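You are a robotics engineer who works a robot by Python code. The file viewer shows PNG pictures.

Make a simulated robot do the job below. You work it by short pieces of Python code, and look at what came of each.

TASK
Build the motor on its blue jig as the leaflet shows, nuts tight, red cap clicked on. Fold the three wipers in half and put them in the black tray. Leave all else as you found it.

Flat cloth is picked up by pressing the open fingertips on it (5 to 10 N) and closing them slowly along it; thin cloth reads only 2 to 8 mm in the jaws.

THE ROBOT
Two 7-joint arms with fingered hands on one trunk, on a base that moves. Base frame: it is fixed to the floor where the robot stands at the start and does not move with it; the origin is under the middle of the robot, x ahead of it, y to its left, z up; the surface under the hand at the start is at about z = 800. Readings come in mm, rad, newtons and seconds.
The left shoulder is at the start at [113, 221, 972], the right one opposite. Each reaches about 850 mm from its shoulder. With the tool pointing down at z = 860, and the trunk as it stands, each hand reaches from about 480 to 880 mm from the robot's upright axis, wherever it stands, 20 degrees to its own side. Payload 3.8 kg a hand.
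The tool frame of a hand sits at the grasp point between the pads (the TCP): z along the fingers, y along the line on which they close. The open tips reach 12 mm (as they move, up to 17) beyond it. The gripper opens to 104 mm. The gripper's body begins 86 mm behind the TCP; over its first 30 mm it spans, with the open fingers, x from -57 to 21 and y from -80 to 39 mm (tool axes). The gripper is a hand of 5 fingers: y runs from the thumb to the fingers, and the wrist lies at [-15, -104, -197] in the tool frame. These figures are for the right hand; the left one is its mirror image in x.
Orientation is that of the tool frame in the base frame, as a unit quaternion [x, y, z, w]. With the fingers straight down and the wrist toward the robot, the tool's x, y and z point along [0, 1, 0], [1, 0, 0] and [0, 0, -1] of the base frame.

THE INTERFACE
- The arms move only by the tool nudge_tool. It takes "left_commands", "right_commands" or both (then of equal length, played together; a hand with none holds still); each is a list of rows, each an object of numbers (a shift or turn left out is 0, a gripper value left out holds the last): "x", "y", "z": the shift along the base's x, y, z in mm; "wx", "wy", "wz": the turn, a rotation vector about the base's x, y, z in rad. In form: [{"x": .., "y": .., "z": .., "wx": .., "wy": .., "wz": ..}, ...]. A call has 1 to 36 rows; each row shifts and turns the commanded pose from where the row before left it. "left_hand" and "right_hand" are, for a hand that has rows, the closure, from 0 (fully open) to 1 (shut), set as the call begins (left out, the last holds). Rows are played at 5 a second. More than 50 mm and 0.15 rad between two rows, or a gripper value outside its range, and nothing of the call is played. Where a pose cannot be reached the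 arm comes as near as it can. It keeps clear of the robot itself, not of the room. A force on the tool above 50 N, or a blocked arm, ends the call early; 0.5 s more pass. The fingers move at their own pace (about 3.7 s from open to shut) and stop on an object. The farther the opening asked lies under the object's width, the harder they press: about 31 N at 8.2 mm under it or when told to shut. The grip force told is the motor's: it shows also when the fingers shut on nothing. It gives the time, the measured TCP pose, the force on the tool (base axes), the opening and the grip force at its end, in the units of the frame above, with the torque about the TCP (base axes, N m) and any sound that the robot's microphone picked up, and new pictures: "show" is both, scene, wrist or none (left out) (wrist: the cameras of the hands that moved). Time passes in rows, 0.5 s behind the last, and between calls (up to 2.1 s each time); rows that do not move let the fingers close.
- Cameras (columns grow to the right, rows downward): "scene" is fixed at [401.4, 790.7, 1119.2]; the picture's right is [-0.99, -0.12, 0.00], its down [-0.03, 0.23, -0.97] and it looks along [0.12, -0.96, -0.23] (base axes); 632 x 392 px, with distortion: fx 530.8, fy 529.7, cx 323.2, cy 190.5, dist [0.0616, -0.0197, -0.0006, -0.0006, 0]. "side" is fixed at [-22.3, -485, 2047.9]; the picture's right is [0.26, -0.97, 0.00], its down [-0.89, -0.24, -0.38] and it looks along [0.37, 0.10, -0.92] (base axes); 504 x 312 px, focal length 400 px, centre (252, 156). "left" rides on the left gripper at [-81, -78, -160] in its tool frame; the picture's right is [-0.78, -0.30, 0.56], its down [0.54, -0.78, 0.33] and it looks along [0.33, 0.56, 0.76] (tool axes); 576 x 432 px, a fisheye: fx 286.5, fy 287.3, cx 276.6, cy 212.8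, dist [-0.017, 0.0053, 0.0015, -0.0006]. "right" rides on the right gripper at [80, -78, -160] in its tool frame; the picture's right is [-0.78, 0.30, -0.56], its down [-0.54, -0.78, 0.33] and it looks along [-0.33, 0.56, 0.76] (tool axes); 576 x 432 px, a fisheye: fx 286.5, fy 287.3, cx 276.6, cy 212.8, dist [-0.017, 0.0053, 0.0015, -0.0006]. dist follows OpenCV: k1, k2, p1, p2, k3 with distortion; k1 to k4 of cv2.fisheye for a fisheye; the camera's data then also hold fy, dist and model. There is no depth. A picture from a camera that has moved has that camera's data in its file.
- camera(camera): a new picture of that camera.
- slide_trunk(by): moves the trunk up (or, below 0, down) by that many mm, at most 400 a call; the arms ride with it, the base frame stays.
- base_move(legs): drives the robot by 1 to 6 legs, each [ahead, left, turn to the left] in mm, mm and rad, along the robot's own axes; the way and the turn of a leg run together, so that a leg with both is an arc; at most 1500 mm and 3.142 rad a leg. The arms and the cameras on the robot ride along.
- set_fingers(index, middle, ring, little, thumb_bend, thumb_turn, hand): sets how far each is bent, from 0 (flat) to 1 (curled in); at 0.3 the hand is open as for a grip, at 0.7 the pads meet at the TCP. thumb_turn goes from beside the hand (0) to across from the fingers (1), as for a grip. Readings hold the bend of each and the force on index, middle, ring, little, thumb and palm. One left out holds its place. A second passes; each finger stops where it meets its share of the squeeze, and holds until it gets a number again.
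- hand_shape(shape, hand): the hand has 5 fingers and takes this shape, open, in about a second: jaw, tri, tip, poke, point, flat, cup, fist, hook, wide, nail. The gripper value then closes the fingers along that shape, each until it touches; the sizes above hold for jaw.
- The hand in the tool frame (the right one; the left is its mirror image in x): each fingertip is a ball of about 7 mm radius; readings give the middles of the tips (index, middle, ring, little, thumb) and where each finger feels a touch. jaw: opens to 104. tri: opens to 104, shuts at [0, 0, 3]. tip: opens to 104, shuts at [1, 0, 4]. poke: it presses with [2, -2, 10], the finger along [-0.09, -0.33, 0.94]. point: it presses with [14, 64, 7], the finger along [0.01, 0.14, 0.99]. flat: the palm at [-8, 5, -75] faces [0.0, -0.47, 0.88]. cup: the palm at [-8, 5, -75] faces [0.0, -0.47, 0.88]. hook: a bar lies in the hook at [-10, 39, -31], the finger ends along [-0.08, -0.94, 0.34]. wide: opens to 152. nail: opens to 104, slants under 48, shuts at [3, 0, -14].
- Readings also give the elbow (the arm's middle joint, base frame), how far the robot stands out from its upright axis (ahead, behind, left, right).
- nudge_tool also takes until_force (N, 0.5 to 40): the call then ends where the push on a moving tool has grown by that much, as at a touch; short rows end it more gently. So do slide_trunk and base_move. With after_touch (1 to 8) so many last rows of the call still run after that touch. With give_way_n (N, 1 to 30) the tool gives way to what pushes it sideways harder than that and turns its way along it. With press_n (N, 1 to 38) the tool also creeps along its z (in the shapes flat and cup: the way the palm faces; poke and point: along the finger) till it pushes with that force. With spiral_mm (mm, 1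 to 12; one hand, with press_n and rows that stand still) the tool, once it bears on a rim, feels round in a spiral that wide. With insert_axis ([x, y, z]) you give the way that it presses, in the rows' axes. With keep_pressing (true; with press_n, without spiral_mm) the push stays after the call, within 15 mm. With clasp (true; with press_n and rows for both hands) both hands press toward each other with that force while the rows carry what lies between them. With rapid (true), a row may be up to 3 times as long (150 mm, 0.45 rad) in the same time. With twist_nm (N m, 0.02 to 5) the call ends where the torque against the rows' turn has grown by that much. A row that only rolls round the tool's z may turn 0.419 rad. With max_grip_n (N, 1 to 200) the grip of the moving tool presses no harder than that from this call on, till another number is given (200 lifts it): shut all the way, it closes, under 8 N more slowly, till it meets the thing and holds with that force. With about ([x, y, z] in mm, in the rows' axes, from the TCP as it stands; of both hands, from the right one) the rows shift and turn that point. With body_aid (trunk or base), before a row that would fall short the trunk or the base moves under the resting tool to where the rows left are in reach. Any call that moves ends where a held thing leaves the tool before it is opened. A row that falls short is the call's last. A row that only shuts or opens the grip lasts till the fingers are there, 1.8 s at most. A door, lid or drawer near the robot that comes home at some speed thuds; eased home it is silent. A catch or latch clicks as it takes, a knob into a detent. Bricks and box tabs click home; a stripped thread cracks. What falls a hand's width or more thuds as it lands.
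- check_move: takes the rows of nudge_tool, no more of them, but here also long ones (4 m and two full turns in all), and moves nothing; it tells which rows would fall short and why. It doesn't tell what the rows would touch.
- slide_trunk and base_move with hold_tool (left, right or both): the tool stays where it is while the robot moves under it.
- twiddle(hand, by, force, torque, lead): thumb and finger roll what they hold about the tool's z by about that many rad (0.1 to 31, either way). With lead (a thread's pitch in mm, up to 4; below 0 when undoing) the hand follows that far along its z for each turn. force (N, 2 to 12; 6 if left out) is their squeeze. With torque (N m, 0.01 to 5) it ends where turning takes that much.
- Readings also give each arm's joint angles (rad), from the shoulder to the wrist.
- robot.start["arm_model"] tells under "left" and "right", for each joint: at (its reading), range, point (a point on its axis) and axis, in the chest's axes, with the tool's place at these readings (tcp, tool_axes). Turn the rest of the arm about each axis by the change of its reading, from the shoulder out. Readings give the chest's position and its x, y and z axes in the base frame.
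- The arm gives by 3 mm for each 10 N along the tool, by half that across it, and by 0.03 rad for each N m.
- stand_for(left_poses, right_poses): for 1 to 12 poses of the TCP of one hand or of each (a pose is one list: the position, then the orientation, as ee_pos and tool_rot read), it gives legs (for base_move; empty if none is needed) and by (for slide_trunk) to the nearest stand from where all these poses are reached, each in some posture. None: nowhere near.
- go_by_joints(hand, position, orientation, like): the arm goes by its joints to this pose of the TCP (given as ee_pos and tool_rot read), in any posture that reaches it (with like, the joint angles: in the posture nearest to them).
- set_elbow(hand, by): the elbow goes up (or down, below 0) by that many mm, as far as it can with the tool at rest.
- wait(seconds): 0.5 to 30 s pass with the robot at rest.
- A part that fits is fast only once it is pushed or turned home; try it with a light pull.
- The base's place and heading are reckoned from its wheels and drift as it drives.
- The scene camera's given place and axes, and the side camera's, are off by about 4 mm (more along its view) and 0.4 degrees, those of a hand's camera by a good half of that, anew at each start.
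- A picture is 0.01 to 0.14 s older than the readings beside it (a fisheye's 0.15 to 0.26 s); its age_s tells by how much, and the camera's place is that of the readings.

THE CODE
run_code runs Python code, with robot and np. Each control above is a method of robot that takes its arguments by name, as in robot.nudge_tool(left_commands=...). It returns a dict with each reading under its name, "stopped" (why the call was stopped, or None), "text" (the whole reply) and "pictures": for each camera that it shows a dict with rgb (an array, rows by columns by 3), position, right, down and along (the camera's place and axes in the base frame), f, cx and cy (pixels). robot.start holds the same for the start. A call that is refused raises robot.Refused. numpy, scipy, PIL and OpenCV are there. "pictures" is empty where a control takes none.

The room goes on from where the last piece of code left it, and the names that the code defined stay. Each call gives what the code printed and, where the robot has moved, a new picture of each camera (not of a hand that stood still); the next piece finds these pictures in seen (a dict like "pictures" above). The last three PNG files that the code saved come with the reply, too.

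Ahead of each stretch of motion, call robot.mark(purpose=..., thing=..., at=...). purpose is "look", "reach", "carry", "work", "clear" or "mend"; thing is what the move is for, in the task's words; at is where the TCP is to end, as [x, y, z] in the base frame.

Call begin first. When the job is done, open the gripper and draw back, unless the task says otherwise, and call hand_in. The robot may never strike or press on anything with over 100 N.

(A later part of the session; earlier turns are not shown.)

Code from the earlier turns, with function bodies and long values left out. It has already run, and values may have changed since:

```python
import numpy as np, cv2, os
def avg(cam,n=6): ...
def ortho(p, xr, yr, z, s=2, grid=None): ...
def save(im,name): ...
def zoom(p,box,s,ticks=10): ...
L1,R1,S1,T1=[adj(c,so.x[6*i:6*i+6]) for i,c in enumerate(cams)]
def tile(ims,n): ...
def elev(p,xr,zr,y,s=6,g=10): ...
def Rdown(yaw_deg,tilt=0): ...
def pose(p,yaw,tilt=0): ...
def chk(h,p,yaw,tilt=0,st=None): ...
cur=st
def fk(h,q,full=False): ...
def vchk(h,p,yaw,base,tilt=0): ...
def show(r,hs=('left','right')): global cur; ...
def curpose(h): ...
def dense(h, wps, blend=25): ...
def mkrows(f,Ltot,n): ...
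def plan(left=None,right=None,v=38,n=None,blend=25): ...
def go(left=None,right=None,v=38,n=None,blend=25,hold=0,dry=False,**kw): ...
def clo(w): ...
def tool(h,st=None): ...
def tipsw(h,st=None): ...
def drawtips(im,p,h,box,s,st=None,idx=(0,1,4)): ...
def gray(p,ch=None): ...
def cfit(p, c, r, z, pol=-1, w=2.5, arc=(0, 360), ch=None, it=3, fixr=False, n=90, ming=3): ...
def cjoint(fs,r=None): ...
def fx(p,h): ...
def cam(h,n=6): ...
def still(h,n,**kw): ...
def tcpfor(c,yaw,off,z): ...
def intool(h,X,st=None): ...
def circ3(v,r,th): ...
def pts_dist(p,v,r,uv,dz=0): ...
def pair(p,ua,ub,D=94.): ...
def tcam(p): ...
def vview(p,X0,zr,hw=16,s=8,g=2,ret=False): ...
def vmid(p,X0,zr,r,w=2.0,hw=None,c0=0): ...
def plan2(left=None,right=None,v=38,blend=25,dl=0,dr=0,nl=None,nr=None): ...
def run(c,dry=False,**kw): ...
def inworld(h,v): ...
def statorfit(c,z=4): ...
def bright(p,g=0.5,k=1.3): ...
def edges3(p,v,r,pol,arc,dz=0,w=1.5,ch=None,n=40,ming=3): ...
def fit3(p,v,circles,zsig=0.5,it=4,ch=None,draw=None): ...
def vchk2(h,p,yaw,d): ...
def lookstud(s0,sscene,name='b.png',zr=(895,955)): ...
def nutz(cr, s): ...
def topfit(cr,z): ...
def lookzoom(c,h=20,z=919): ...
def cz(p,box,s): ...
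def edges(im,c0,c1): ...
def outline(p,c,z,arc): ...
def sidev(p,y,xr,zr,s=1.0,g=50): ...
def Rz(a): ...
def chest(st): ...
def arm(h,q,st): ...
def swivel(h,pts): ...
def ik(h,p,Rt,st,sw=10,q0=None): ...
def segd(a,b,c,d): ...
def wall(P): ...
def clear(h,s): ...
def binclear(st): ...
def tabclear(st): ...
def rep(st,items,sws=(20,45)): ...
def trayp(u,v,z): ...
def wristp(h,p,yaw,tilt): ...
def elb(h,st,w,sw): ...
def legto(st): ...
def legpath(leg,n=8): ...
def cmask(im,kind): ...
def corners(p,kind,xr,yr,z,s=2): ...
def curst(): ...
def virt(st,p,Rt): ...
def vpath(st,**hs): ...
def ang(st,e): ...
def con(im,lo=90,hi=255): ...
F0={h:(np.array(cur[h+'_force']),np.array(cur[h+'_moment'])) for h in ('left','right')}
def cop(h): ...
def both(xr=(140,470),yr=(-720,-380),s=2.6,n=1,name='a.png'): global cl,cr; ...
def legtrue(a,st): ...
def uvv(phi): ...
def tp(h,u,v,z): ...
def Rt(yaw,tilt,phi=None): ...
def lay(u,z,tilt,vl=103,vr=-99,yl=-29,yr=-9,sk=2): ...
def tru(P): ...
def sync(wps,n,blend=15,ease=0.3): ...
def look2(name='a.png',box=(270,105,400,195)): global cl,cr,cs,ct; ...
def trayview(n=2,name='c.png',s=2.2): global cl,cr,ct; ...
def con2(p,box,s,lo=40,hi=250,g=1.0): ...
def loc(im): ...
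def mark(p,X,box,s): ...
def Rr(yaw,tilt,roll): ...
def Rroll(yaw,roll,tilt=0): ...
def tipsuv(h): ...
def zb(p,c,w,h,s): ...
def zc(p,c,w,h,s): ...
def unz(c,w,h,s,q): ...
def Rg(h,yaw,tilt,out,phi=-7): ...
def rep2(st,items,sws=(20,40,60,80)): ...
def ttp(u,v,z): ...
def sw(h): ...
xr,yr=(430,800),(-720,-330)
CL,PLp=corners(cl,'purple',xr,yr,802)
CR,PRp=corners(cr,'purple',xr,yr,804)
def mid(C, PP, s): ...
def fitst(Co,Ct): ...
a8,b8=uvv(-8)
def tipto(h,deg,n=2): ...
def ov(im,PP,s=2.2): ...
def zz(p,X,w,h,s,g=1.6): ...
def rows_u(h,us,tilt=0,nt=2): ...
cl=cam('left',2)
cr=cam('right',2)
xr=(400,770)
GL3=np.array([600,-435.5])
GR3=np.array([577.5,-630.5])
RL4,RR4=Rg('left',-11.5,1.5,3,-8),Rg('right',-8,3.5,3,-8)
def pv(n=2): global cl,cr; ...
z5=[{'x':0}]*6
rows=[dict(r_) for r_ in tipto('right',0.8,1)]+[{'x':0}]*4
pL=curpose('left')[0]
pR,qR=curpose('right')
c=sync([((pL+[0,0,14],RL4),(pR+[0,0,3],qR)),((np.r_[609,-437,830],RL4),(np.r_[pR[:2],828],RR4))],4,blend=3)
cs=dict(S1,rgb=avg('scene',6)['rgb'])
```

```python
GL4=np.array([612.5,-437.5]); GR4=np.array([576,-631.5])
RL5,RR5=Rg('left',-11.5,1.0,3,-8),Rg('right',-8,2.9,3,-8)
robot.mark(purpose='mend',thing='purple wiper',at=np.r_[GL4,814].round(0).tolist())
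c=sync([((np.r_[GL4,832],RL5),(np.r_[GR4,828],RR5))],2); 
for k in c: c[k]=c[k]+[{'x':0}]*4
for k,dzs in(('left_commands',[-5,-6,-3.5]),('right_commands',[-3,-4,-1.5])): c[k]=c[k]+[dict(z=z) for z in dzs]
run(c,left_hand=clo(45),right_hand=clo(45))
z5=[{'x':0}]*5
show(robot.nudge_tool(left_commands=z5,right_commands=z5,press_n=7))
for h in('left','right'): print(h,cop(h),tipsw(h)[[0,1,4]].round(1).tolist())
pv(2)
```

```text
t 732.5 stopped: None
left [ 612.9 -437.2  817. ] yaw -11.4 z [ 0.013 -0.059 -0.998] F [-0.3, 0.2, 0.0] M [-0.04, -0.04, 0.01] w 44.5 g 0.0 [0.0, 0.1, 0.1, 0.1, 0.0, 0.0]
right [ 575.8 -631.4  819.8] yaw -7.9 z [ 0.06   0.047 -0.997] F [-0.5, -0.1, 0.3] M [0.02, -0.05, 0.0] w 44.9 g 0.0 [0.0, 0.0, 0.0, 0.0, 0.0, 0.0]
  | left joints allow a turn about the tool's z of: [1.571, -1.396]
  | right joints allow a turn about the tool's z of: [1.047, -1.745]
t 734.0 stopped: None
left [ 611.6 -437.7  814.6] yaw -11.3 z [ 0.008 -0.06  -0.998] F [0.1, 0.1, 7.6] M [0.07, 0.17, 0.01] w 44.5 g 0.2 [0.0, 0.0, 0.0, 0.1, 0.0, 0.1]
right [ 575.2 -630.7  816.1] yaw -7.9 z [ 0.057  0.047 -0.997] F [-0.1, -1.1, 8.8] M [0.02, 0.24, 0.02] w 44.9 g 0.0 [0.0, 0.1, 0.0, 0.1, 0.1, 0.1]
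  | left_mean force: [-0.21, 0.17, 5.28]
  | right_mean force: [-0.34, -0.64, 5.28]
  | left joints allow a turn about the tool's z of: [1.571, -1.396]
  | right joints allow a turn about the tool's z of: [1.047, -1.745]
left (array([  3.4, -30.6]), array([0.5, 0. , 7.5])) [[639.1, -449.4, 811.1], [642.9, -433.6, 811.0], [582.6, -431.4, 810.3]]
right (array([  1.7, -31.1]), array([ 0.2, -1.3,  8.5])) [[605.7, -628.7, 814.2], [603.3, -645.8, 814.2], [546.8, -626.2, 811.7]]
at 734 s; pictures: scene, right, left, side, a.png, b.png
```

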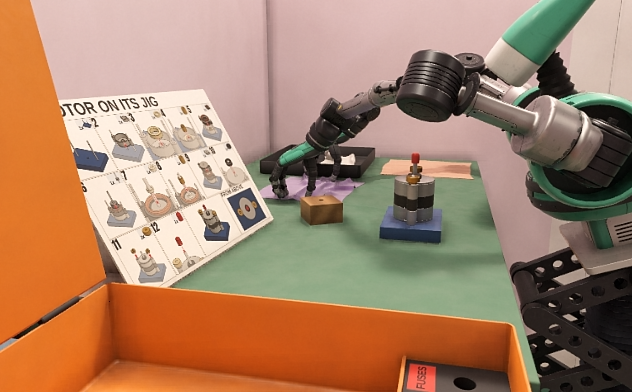

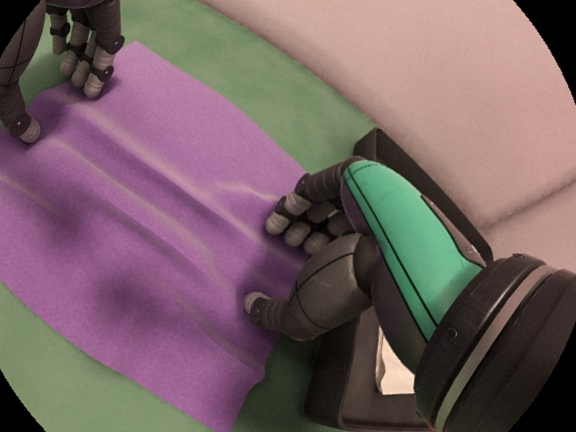

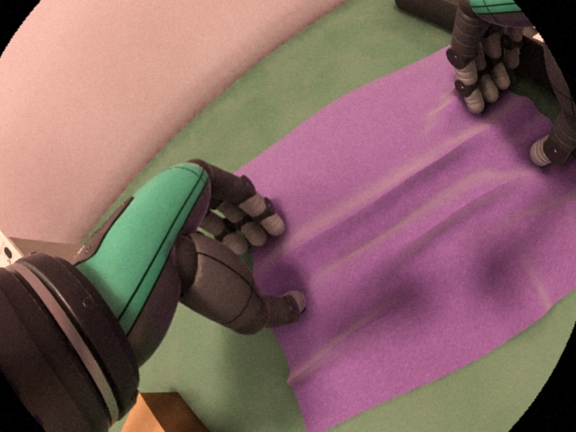

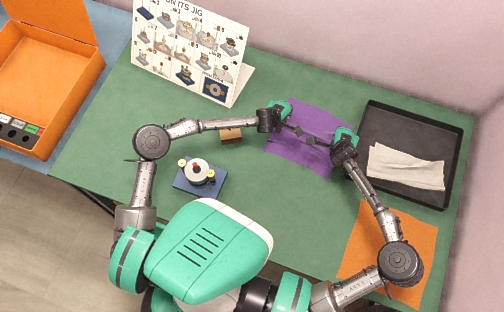

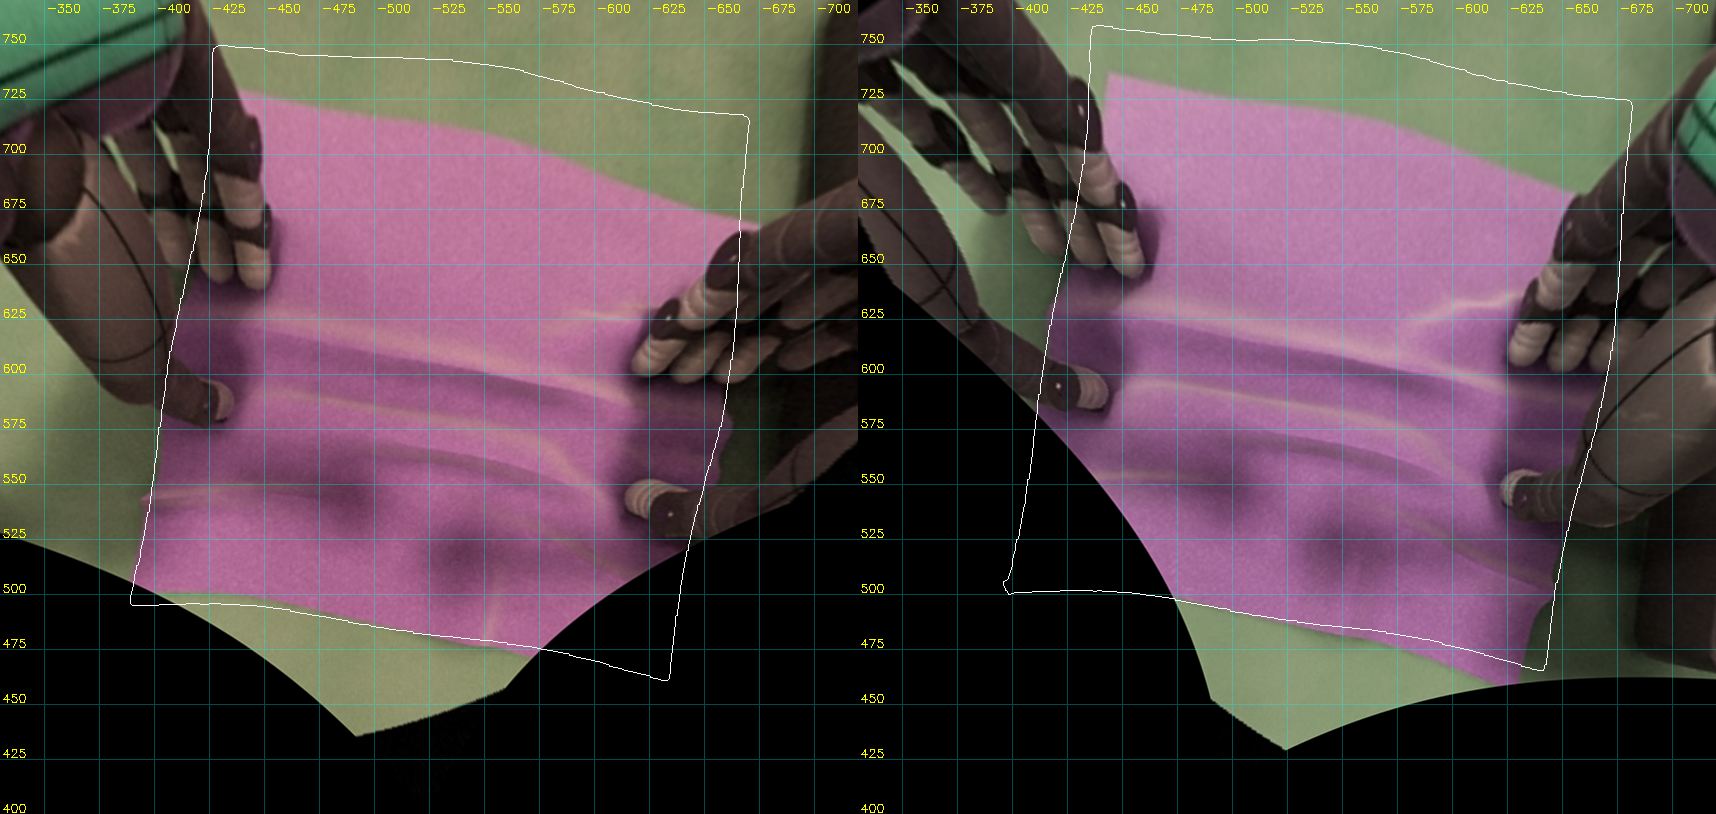

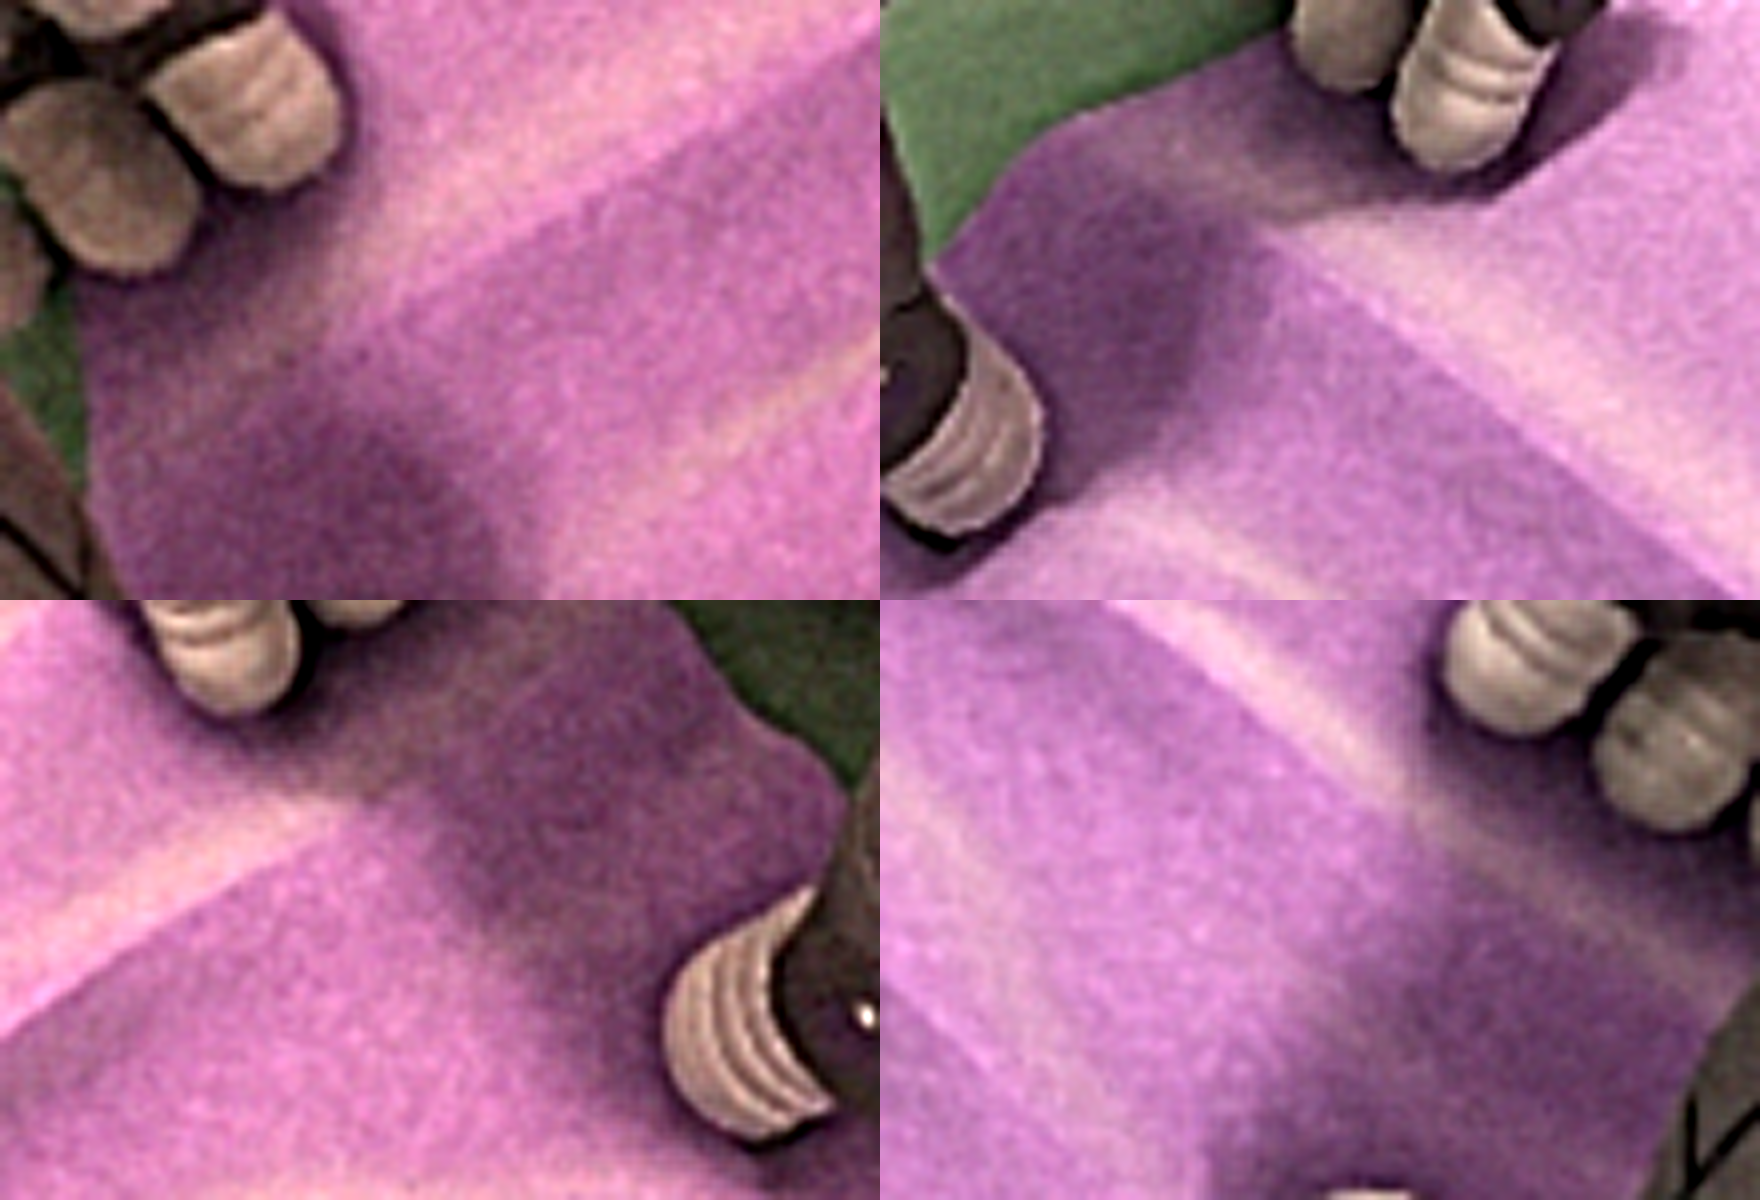

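```python
robot.mark(purpose='work',thing='purple wiper',at=np.r_[GL4,814].round(0).tolist())
show(robot.nudge_tool(left_commands=tipto('left',0.6,1)+[{'x':0}],right_commands=tipto('right',1.1,1)+[{'x':0}],press_n=8))
for h in('left','right'): print(h,cop(h))
z5=[{'x':0}]*4
show(robot.nudge_tool(left_commands=z5,right_commands=z5,left_hand=clo(22),right_hand=clo(22),press_n=8,max_grip_n=7.5))
for h in('left','right'): print(h,cop(h),tipsw(h)[[0,1,4]].round(1).tolist())
pv(2)
```

```text
t 734.8 stopped: None
left [ 612.  -437.4  814.3] yaw -11.4 z [-0.005 -0.053 -0.999] F [1.2, 0.5, 7.4] M [0.05, 0.14, -0.01] w 44.2 g 0.1 [0.0, 0.1, 0.0, 0.1, 0.1, 0.0]
right [ 575.9 -630.6  816.5] yaw -7.7 z [ 0.047  0.046 -0.998] F [0.3, -1.2, 6.5] M [-0.02, 0.12, 0.01] w 44.0 g 0.0 [0.0, 0.0, 0.0, 0.0, 0.0, 0.1]
  | left joints allow a turn about the tool's z of: [1.571, -1.396]
  | right joints allow a turn about the tool's z of: [0.873, -1.571]
left (array([  1.5, -26.9]), array([1.6, 0.4, 7.3]))
right (array([ -1.4, -22.6]), array([ 0.6, -1.4,  6.2]))
t 736.0 stopped: stopped in row 1 (right hand): the held thing left the tool; the commanded pose is now the measured one
left [ 611.4 -438.   813.5] yaw -11.4 z [-0.005 -0.053 -0.999] F [0.5, -0.4, 1.2] M [-0.03, -0.09, -0.02] w 25.2 g 7.4 [0.0, 0.1, 0.0, 0.1, 0.1, 0.0]
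right [ 575.2 -630.2  815.5] yaw -7.6 z [ 0.044  0.047 -0.998] F [-0.1, -0.6, 1.8] M [0.03, -0.11, 0.02] w 25.3 g 7.8 [0.1, 0.0, 0.0, 0.0, 0.0, 0.1]
  | left joints allow a turn about the tool's z of: [1.571, -1.396]
  | right joints allow a turn about the tool's z of: [0.873, -1.745]
  | stopped in row 1 (right hand): the held thing left the tool; the commanded pose is now the measured one
left (array([-19.5,  41. ]), array([ 0.9, -0.5,  1.1])) [[625.0, -447.1, 810.0], [632.3, -430.7, 809.9], [599.5, -436.0, 811.9]]
right (array([47.4, 54.1]), array([ 0.2, -0.8,  1.5])) [[593.0, -626.4, 812.7], [594.8, -643.7, 811.1], [558.3, -626.7, 813.1]]
at 736 s; pictures: scene, right, left, side, a.png, b.png
```

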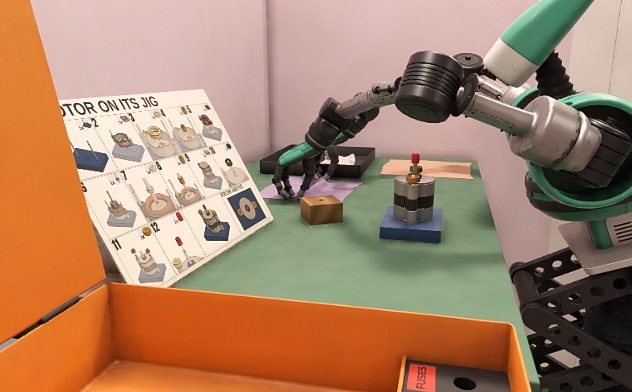

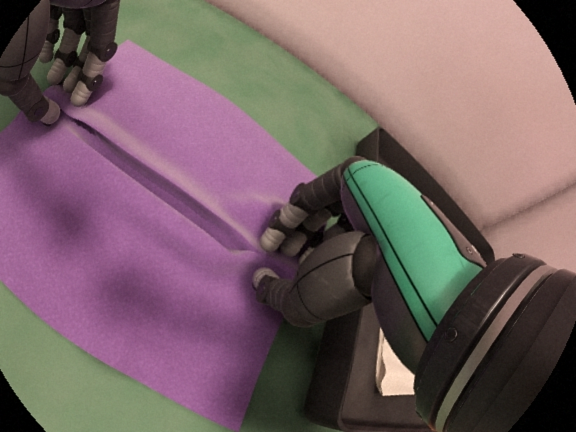

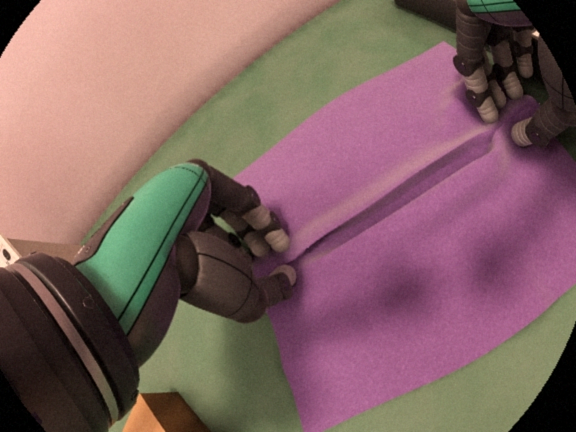

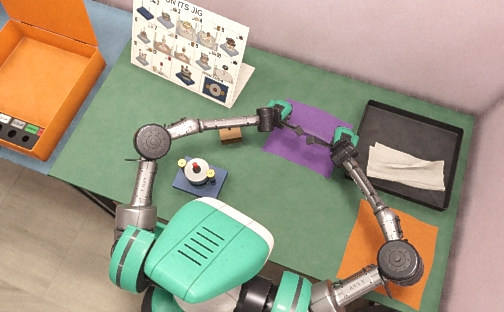

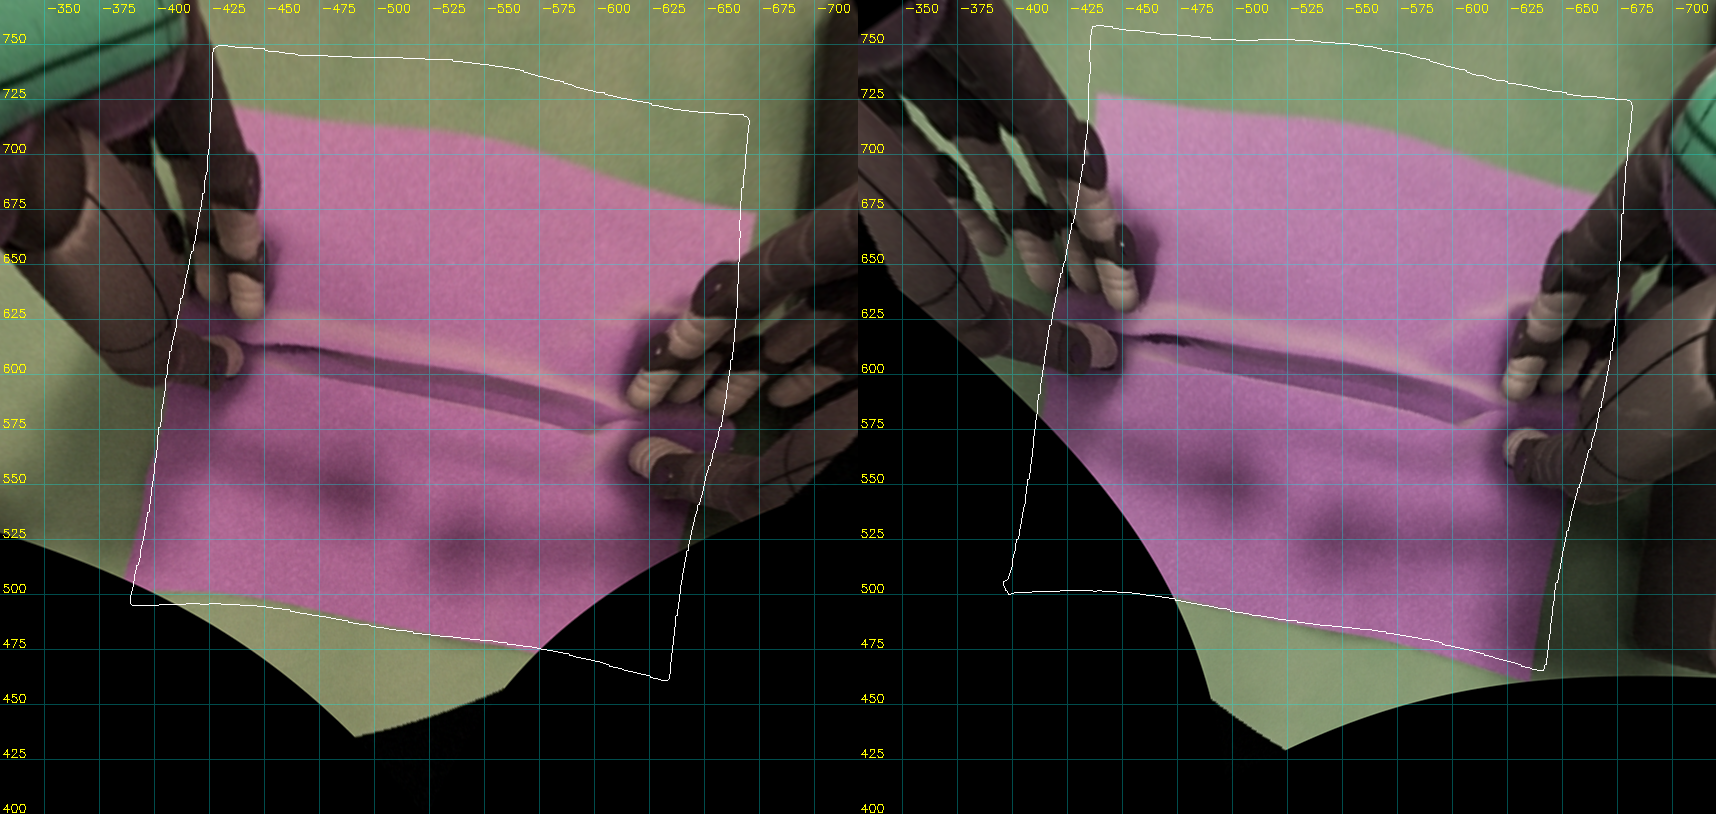

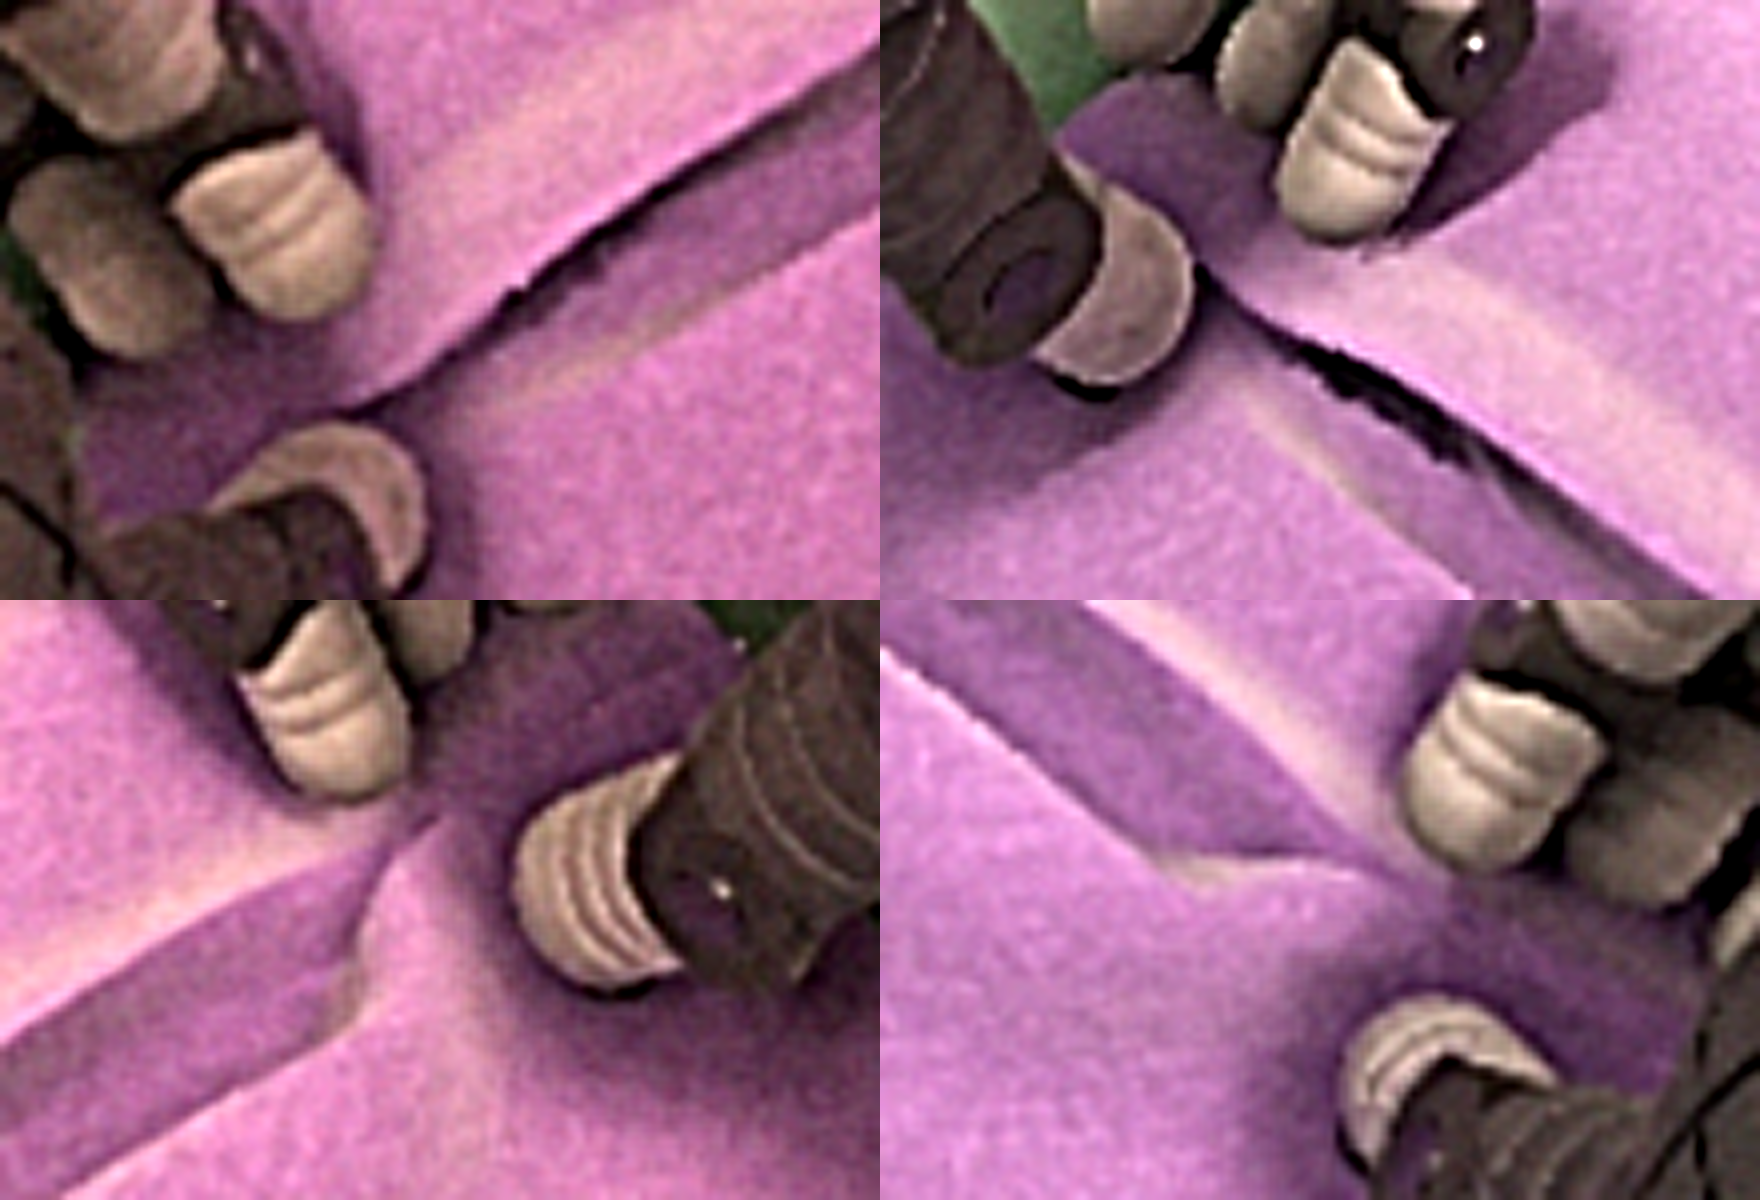

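```python
cs=dict(S1,rgb=avg('scene',8)['rgb']); save(zoom(cs,(265,170,345,208),18),'c.png')
robot.mark(purpose='work',thing='purple wiper',at=[614,-438,814])
def rws(dz,du): return [dict(x=u*a8[0],y=u*a8[1],z=z) for z,u in zip(dz,du)]
show(robot.nudge_tool(left_commands=rws([3,0.5],[0,0.5]),right_commands=rws([3,0.5],[0,0.5])))
show(robot.nudge_tool(left_commands=rws([0,0,0],[1.5,1.5,0]),right_commands=rws([0,0,0],[1,1,0]),left_hand=clo(44),right_hand=clo(46)))
z5=[{'x':0}]*5
show(robot.nudge_tool(left_commands=z5,right_commands=z5,press_n=8))
for h in('left','right'): print(h,cop(h),tipsw(h)[[0,1,4]].round(1).tolist())
pv(2)
```

```text
t 737.5 stopped: stopped in row 2 (right hand): the held thing left the tool; the commanded pose is now the measured one
left [ 611.8 -437.8  815.8] yaw -11.4 z [-0.007 -0.052 -0.999] F [-0.5, 0.4, 0.2] M [-0.06, -0.07, -0.01] w 17.6 g 0.5 [0.0, 0.1, 0.0, 0.0, 0.1, 0.1]
right [ 575.9 -630.5  817.9] yaw -7.6 z [ 0.044  0.047 -0.998] F [-0.4, 0.0, 0.1] M [0.0, -0.04, -0.02] w 19.4 g 0.0 [0.1, 0.0, 0.0, 0.0, 0.0, 0.0]
  | left joints allow a turn about the tool's z of: [1.571, -1.396]
  | right joints allow a turn about the tool's z of: [0.873, -1.571]
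  | stopped in row 2 (right hand): the held thing left the tool; the commanded pose is now the measured one
t 738.6 stopped: None
left [ 614.9 -437.8  816. ] yaw -11.4 z [-0.007 -0.052 -0.999] F [-0.2, 0.1, -0.1] M [-0.04, -0.03, -0.01] w 42.5 g 0.0 [0.0, 0.0, 0.0, 0.1, 0.0, 0.0]
right [ 577.8 -630.4  817.5] yaw -7.6 z [ 0.044  0.047 -0.998] F [-0.6, 0.0, 0.1] M [0.0, -0.07, -0.02] w 44.2 g 0.1 [0.1, 0.0, 0.0, 0.1, 0.0, 0.0]
  | left joints allow a turn about the tool's z of: [1.571, -1.396]
  | right joints allow a turn about the tool's z of: [0.873, -1.571]
t 739.9 stopped: None
left [ 614.6 -438.3  813.9] yaw -11.4 z [ 0.    -0.054 -0.999] F [0.1, 0.6, 8.9] M [0.07, -0.04, 0.02] w 43.8 g 0.0 [0.0, 0.0, 0.0, 0.0, 0.0, 0.0]
right [ 577.7 -630.2  815.7] yaw -7.6 z [ 0.043  0.048 -0.998] F [-0.4, -0.7, 8.4] M [0.01, 0.19, 0.0] w 45.6 g 0.0 [0.0, 0.0, 0.2, 0.0, 0.1, 0.1]
  | left_mean force: [0.21, 0.63, 5.79]
  | right_mean force: [-0.54, -0.46, 5.96]
  | left joints allow a turn about the tool's z of: [1.571, -1.396]
  | right joints allow a turn about the tool's z of: [0.873, -1.571]
left (array([ 7.6, -2.7]), array([0.5, 0.5, 8.8])) [[641.4, -449.8, 810.3], [645.4, -433.4, 810.5], [585.4, -432.6, 810.7]]
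right (array([  1.5, -26.3]), array([-0.1, -0.9,  8.1])) [[608.1, -627.9, 813.0], [606.0, -645.5, 812.1], [547.1, -625.9, 811.3]]
at 740 s; pictures: scene, right, left, side, c.png, a.png, b.png
```

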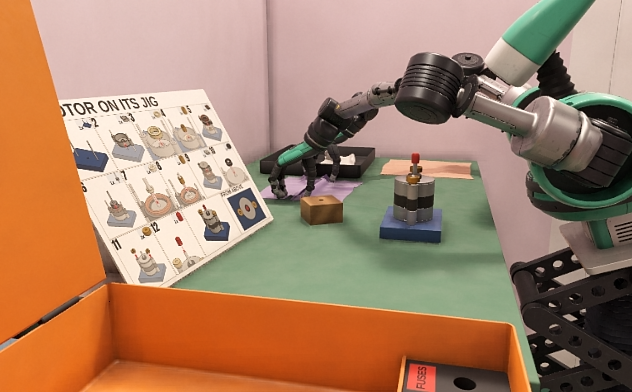

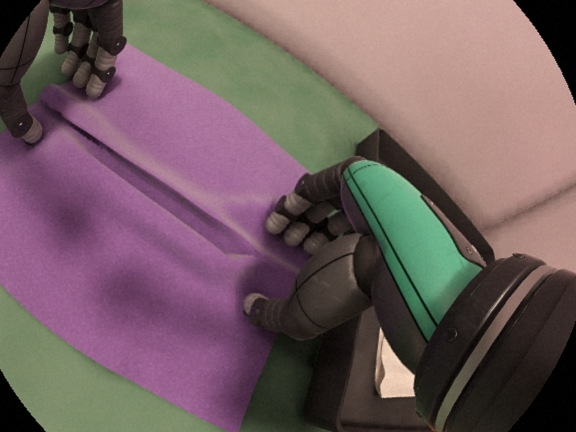

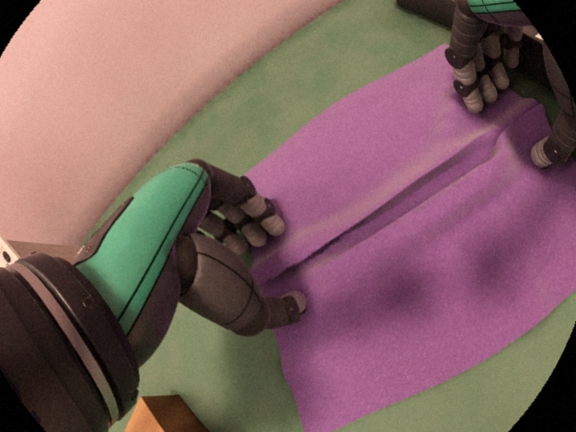

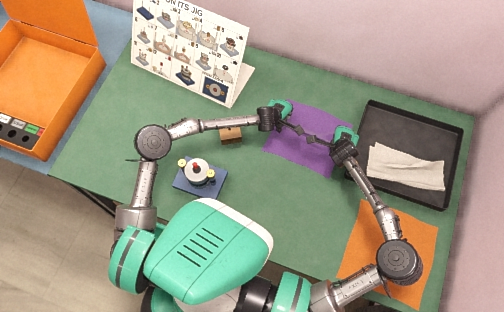

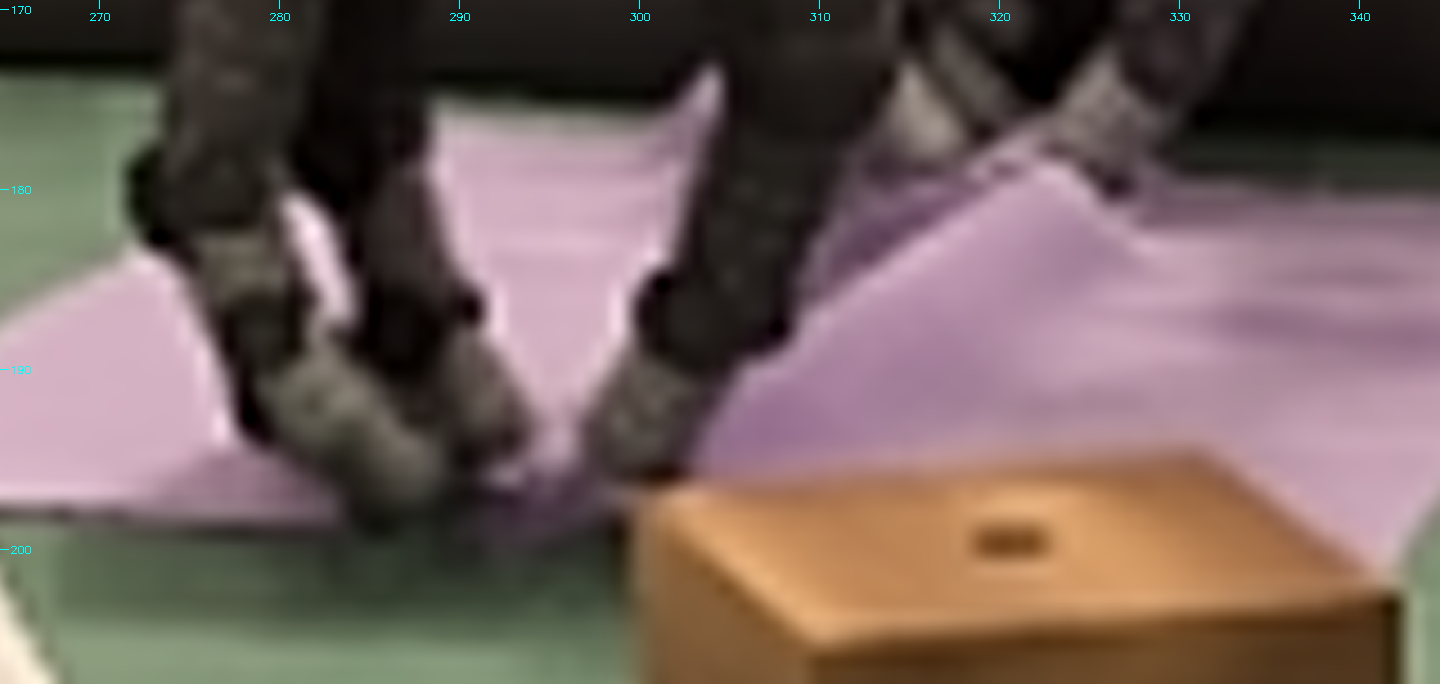

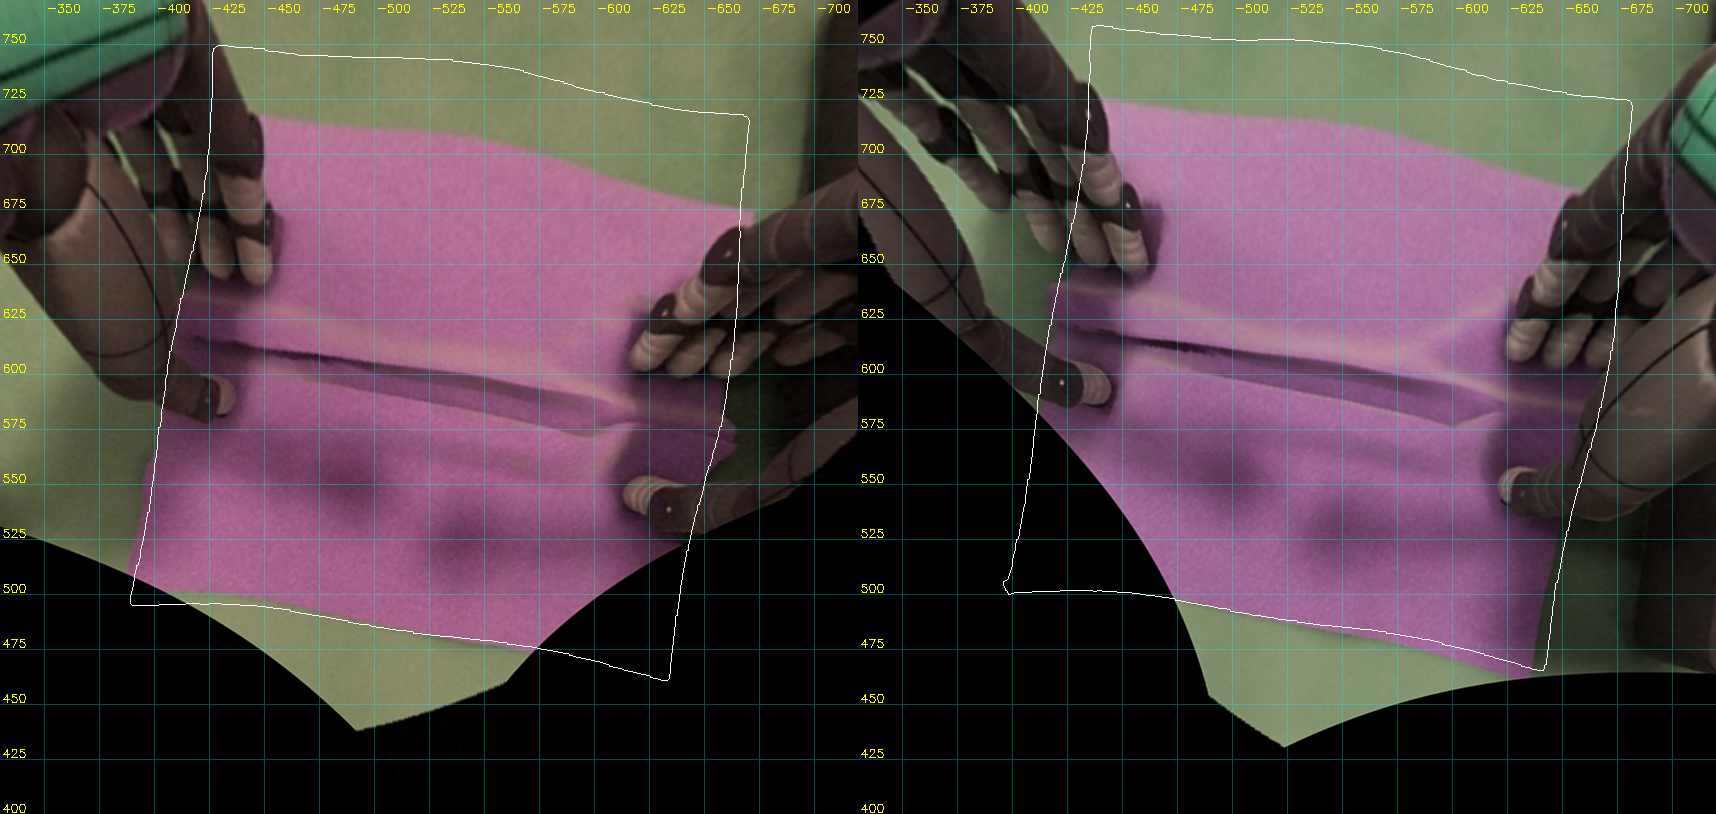

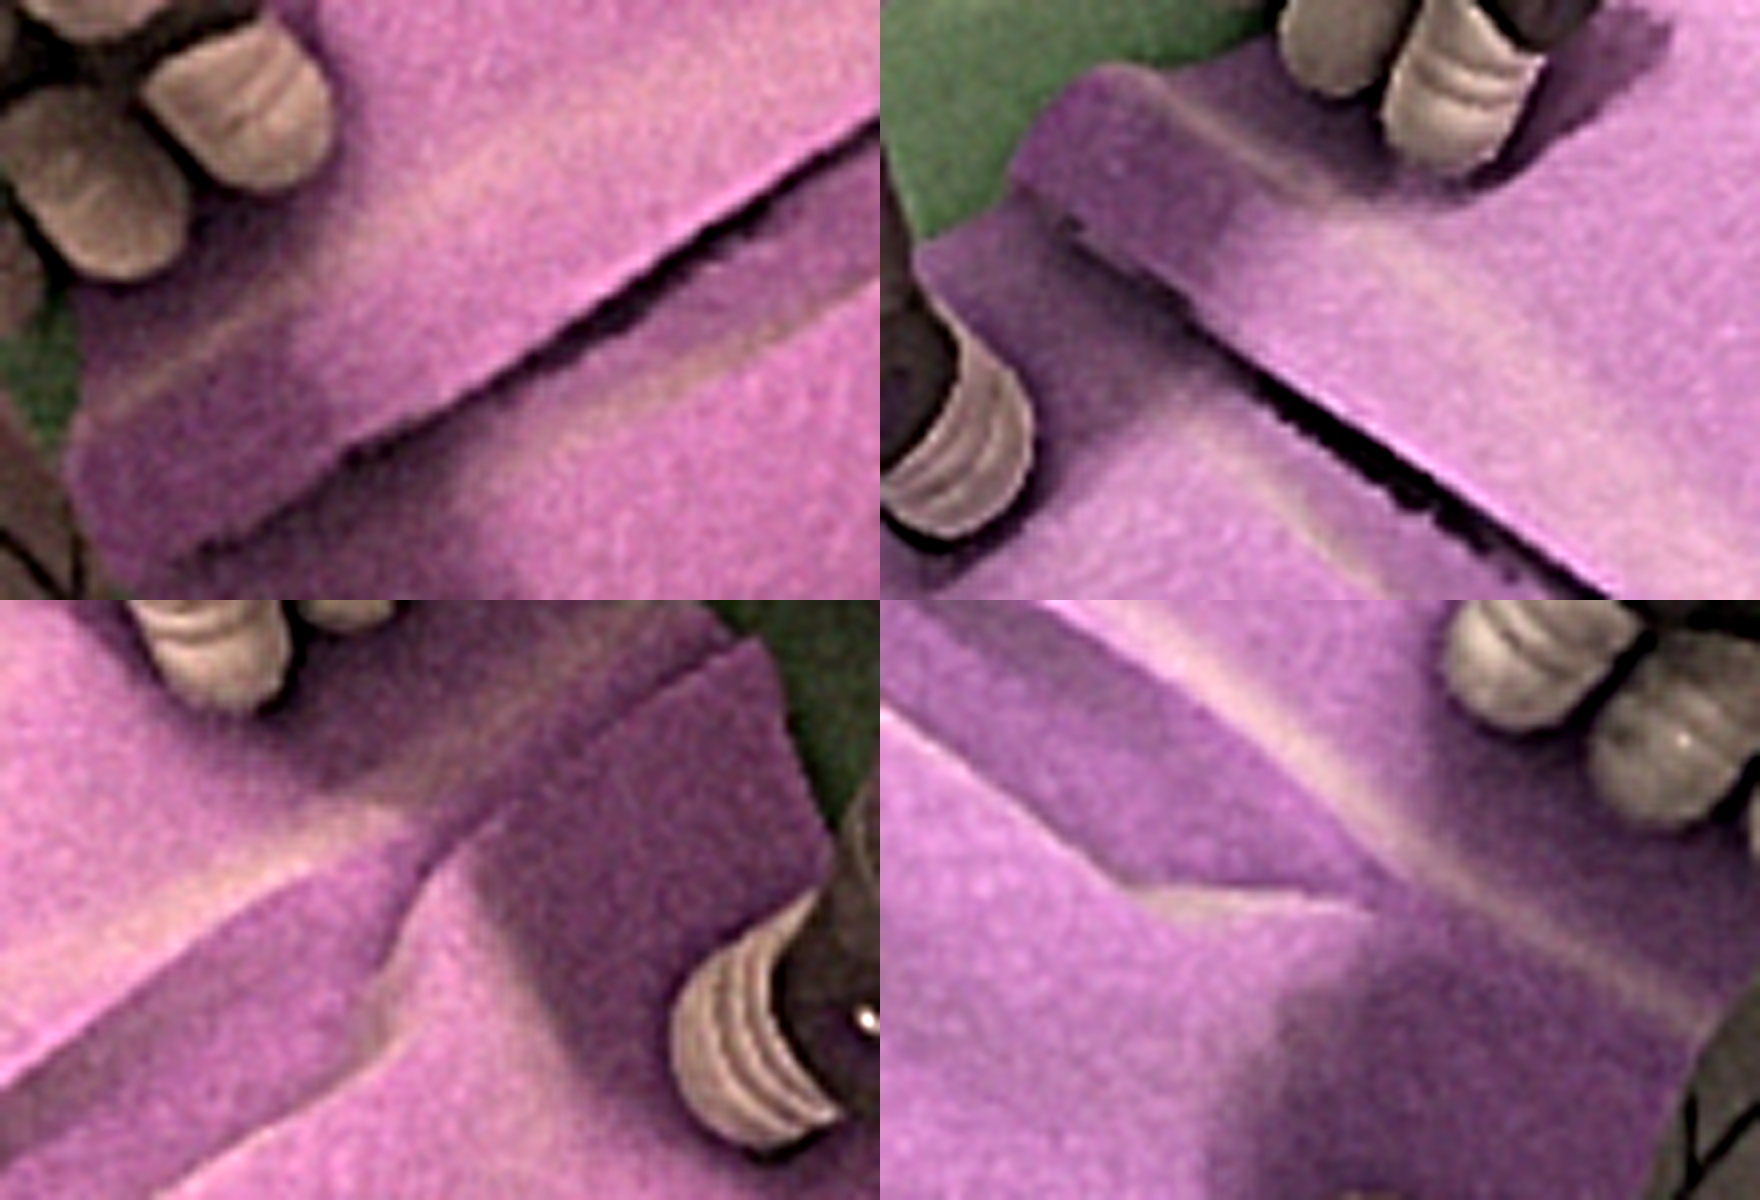

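```python
z5=[{'x':0}]*6
show(robot.nudge_tool(left_commands=z5,right_commands=tipto('right',0.3,1)+z5[1:],left_hand=1.0,right_hand=1.0,press_n=7,max_grip_n=7.5))
for h in('left','right'): print(h,cop(h),tipsw(h)[[0,1,4]].round(1).tolist())
pv(2)
cs=dict(S1,rgb=avg('scene',6)['rgb']); save(zoom(cs,(265,165,345,208),16),'c.png')
```

```text
t 741.6 stopped: None
left [ 614.1 -438.5  814.4] yaw -11.4 z [-0.001 -0.055 -0.998] F [-0.5, 0.3, 7.2] M [0.03, 0.01, 0.02] w 23.2 g 3.6 [0.1, 0.0, 0.0, 0.1, 0.0, 0.0]
right [ 577.3 -629.8  816.4] yaw -7.5 z [ 0.04   0.048 -0.998] F [-1.1, -0.2, 6.2] M [-0.01, 0.13, 0.0] w 8.6 g 1.4 [0.0, 0.0, 0.0, 0.0, 0.0, 0.0]
  | left_mean force: [-0.53, 0.26, 7.11]
  | right_mean force: [-2.26, -0.11, 7.1]
  | left joints allow a turn about the tool's z of: [1.571, -1.396]
  | right joints allow a turn about the tool's z of: [0.873, -1.571]
left (array([ 2.5, -9.1]), array([-0.1,  0.2,  7.1])) [[616.4, -445.0, 810.9], [644.9, -433.6, 811.0], [586.9, -432.4, 810.2]]
right (array([  0.1, -25.6]), array([-0.8, -0.4,  5.9])) [[579.5, -624.1, 813.2], [580.1, -640.9, 812.6], [548.5, -625.8, 811.2]]
at 743 s; pictures: scene, right, left, side, a.png, b.png, c.png
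```

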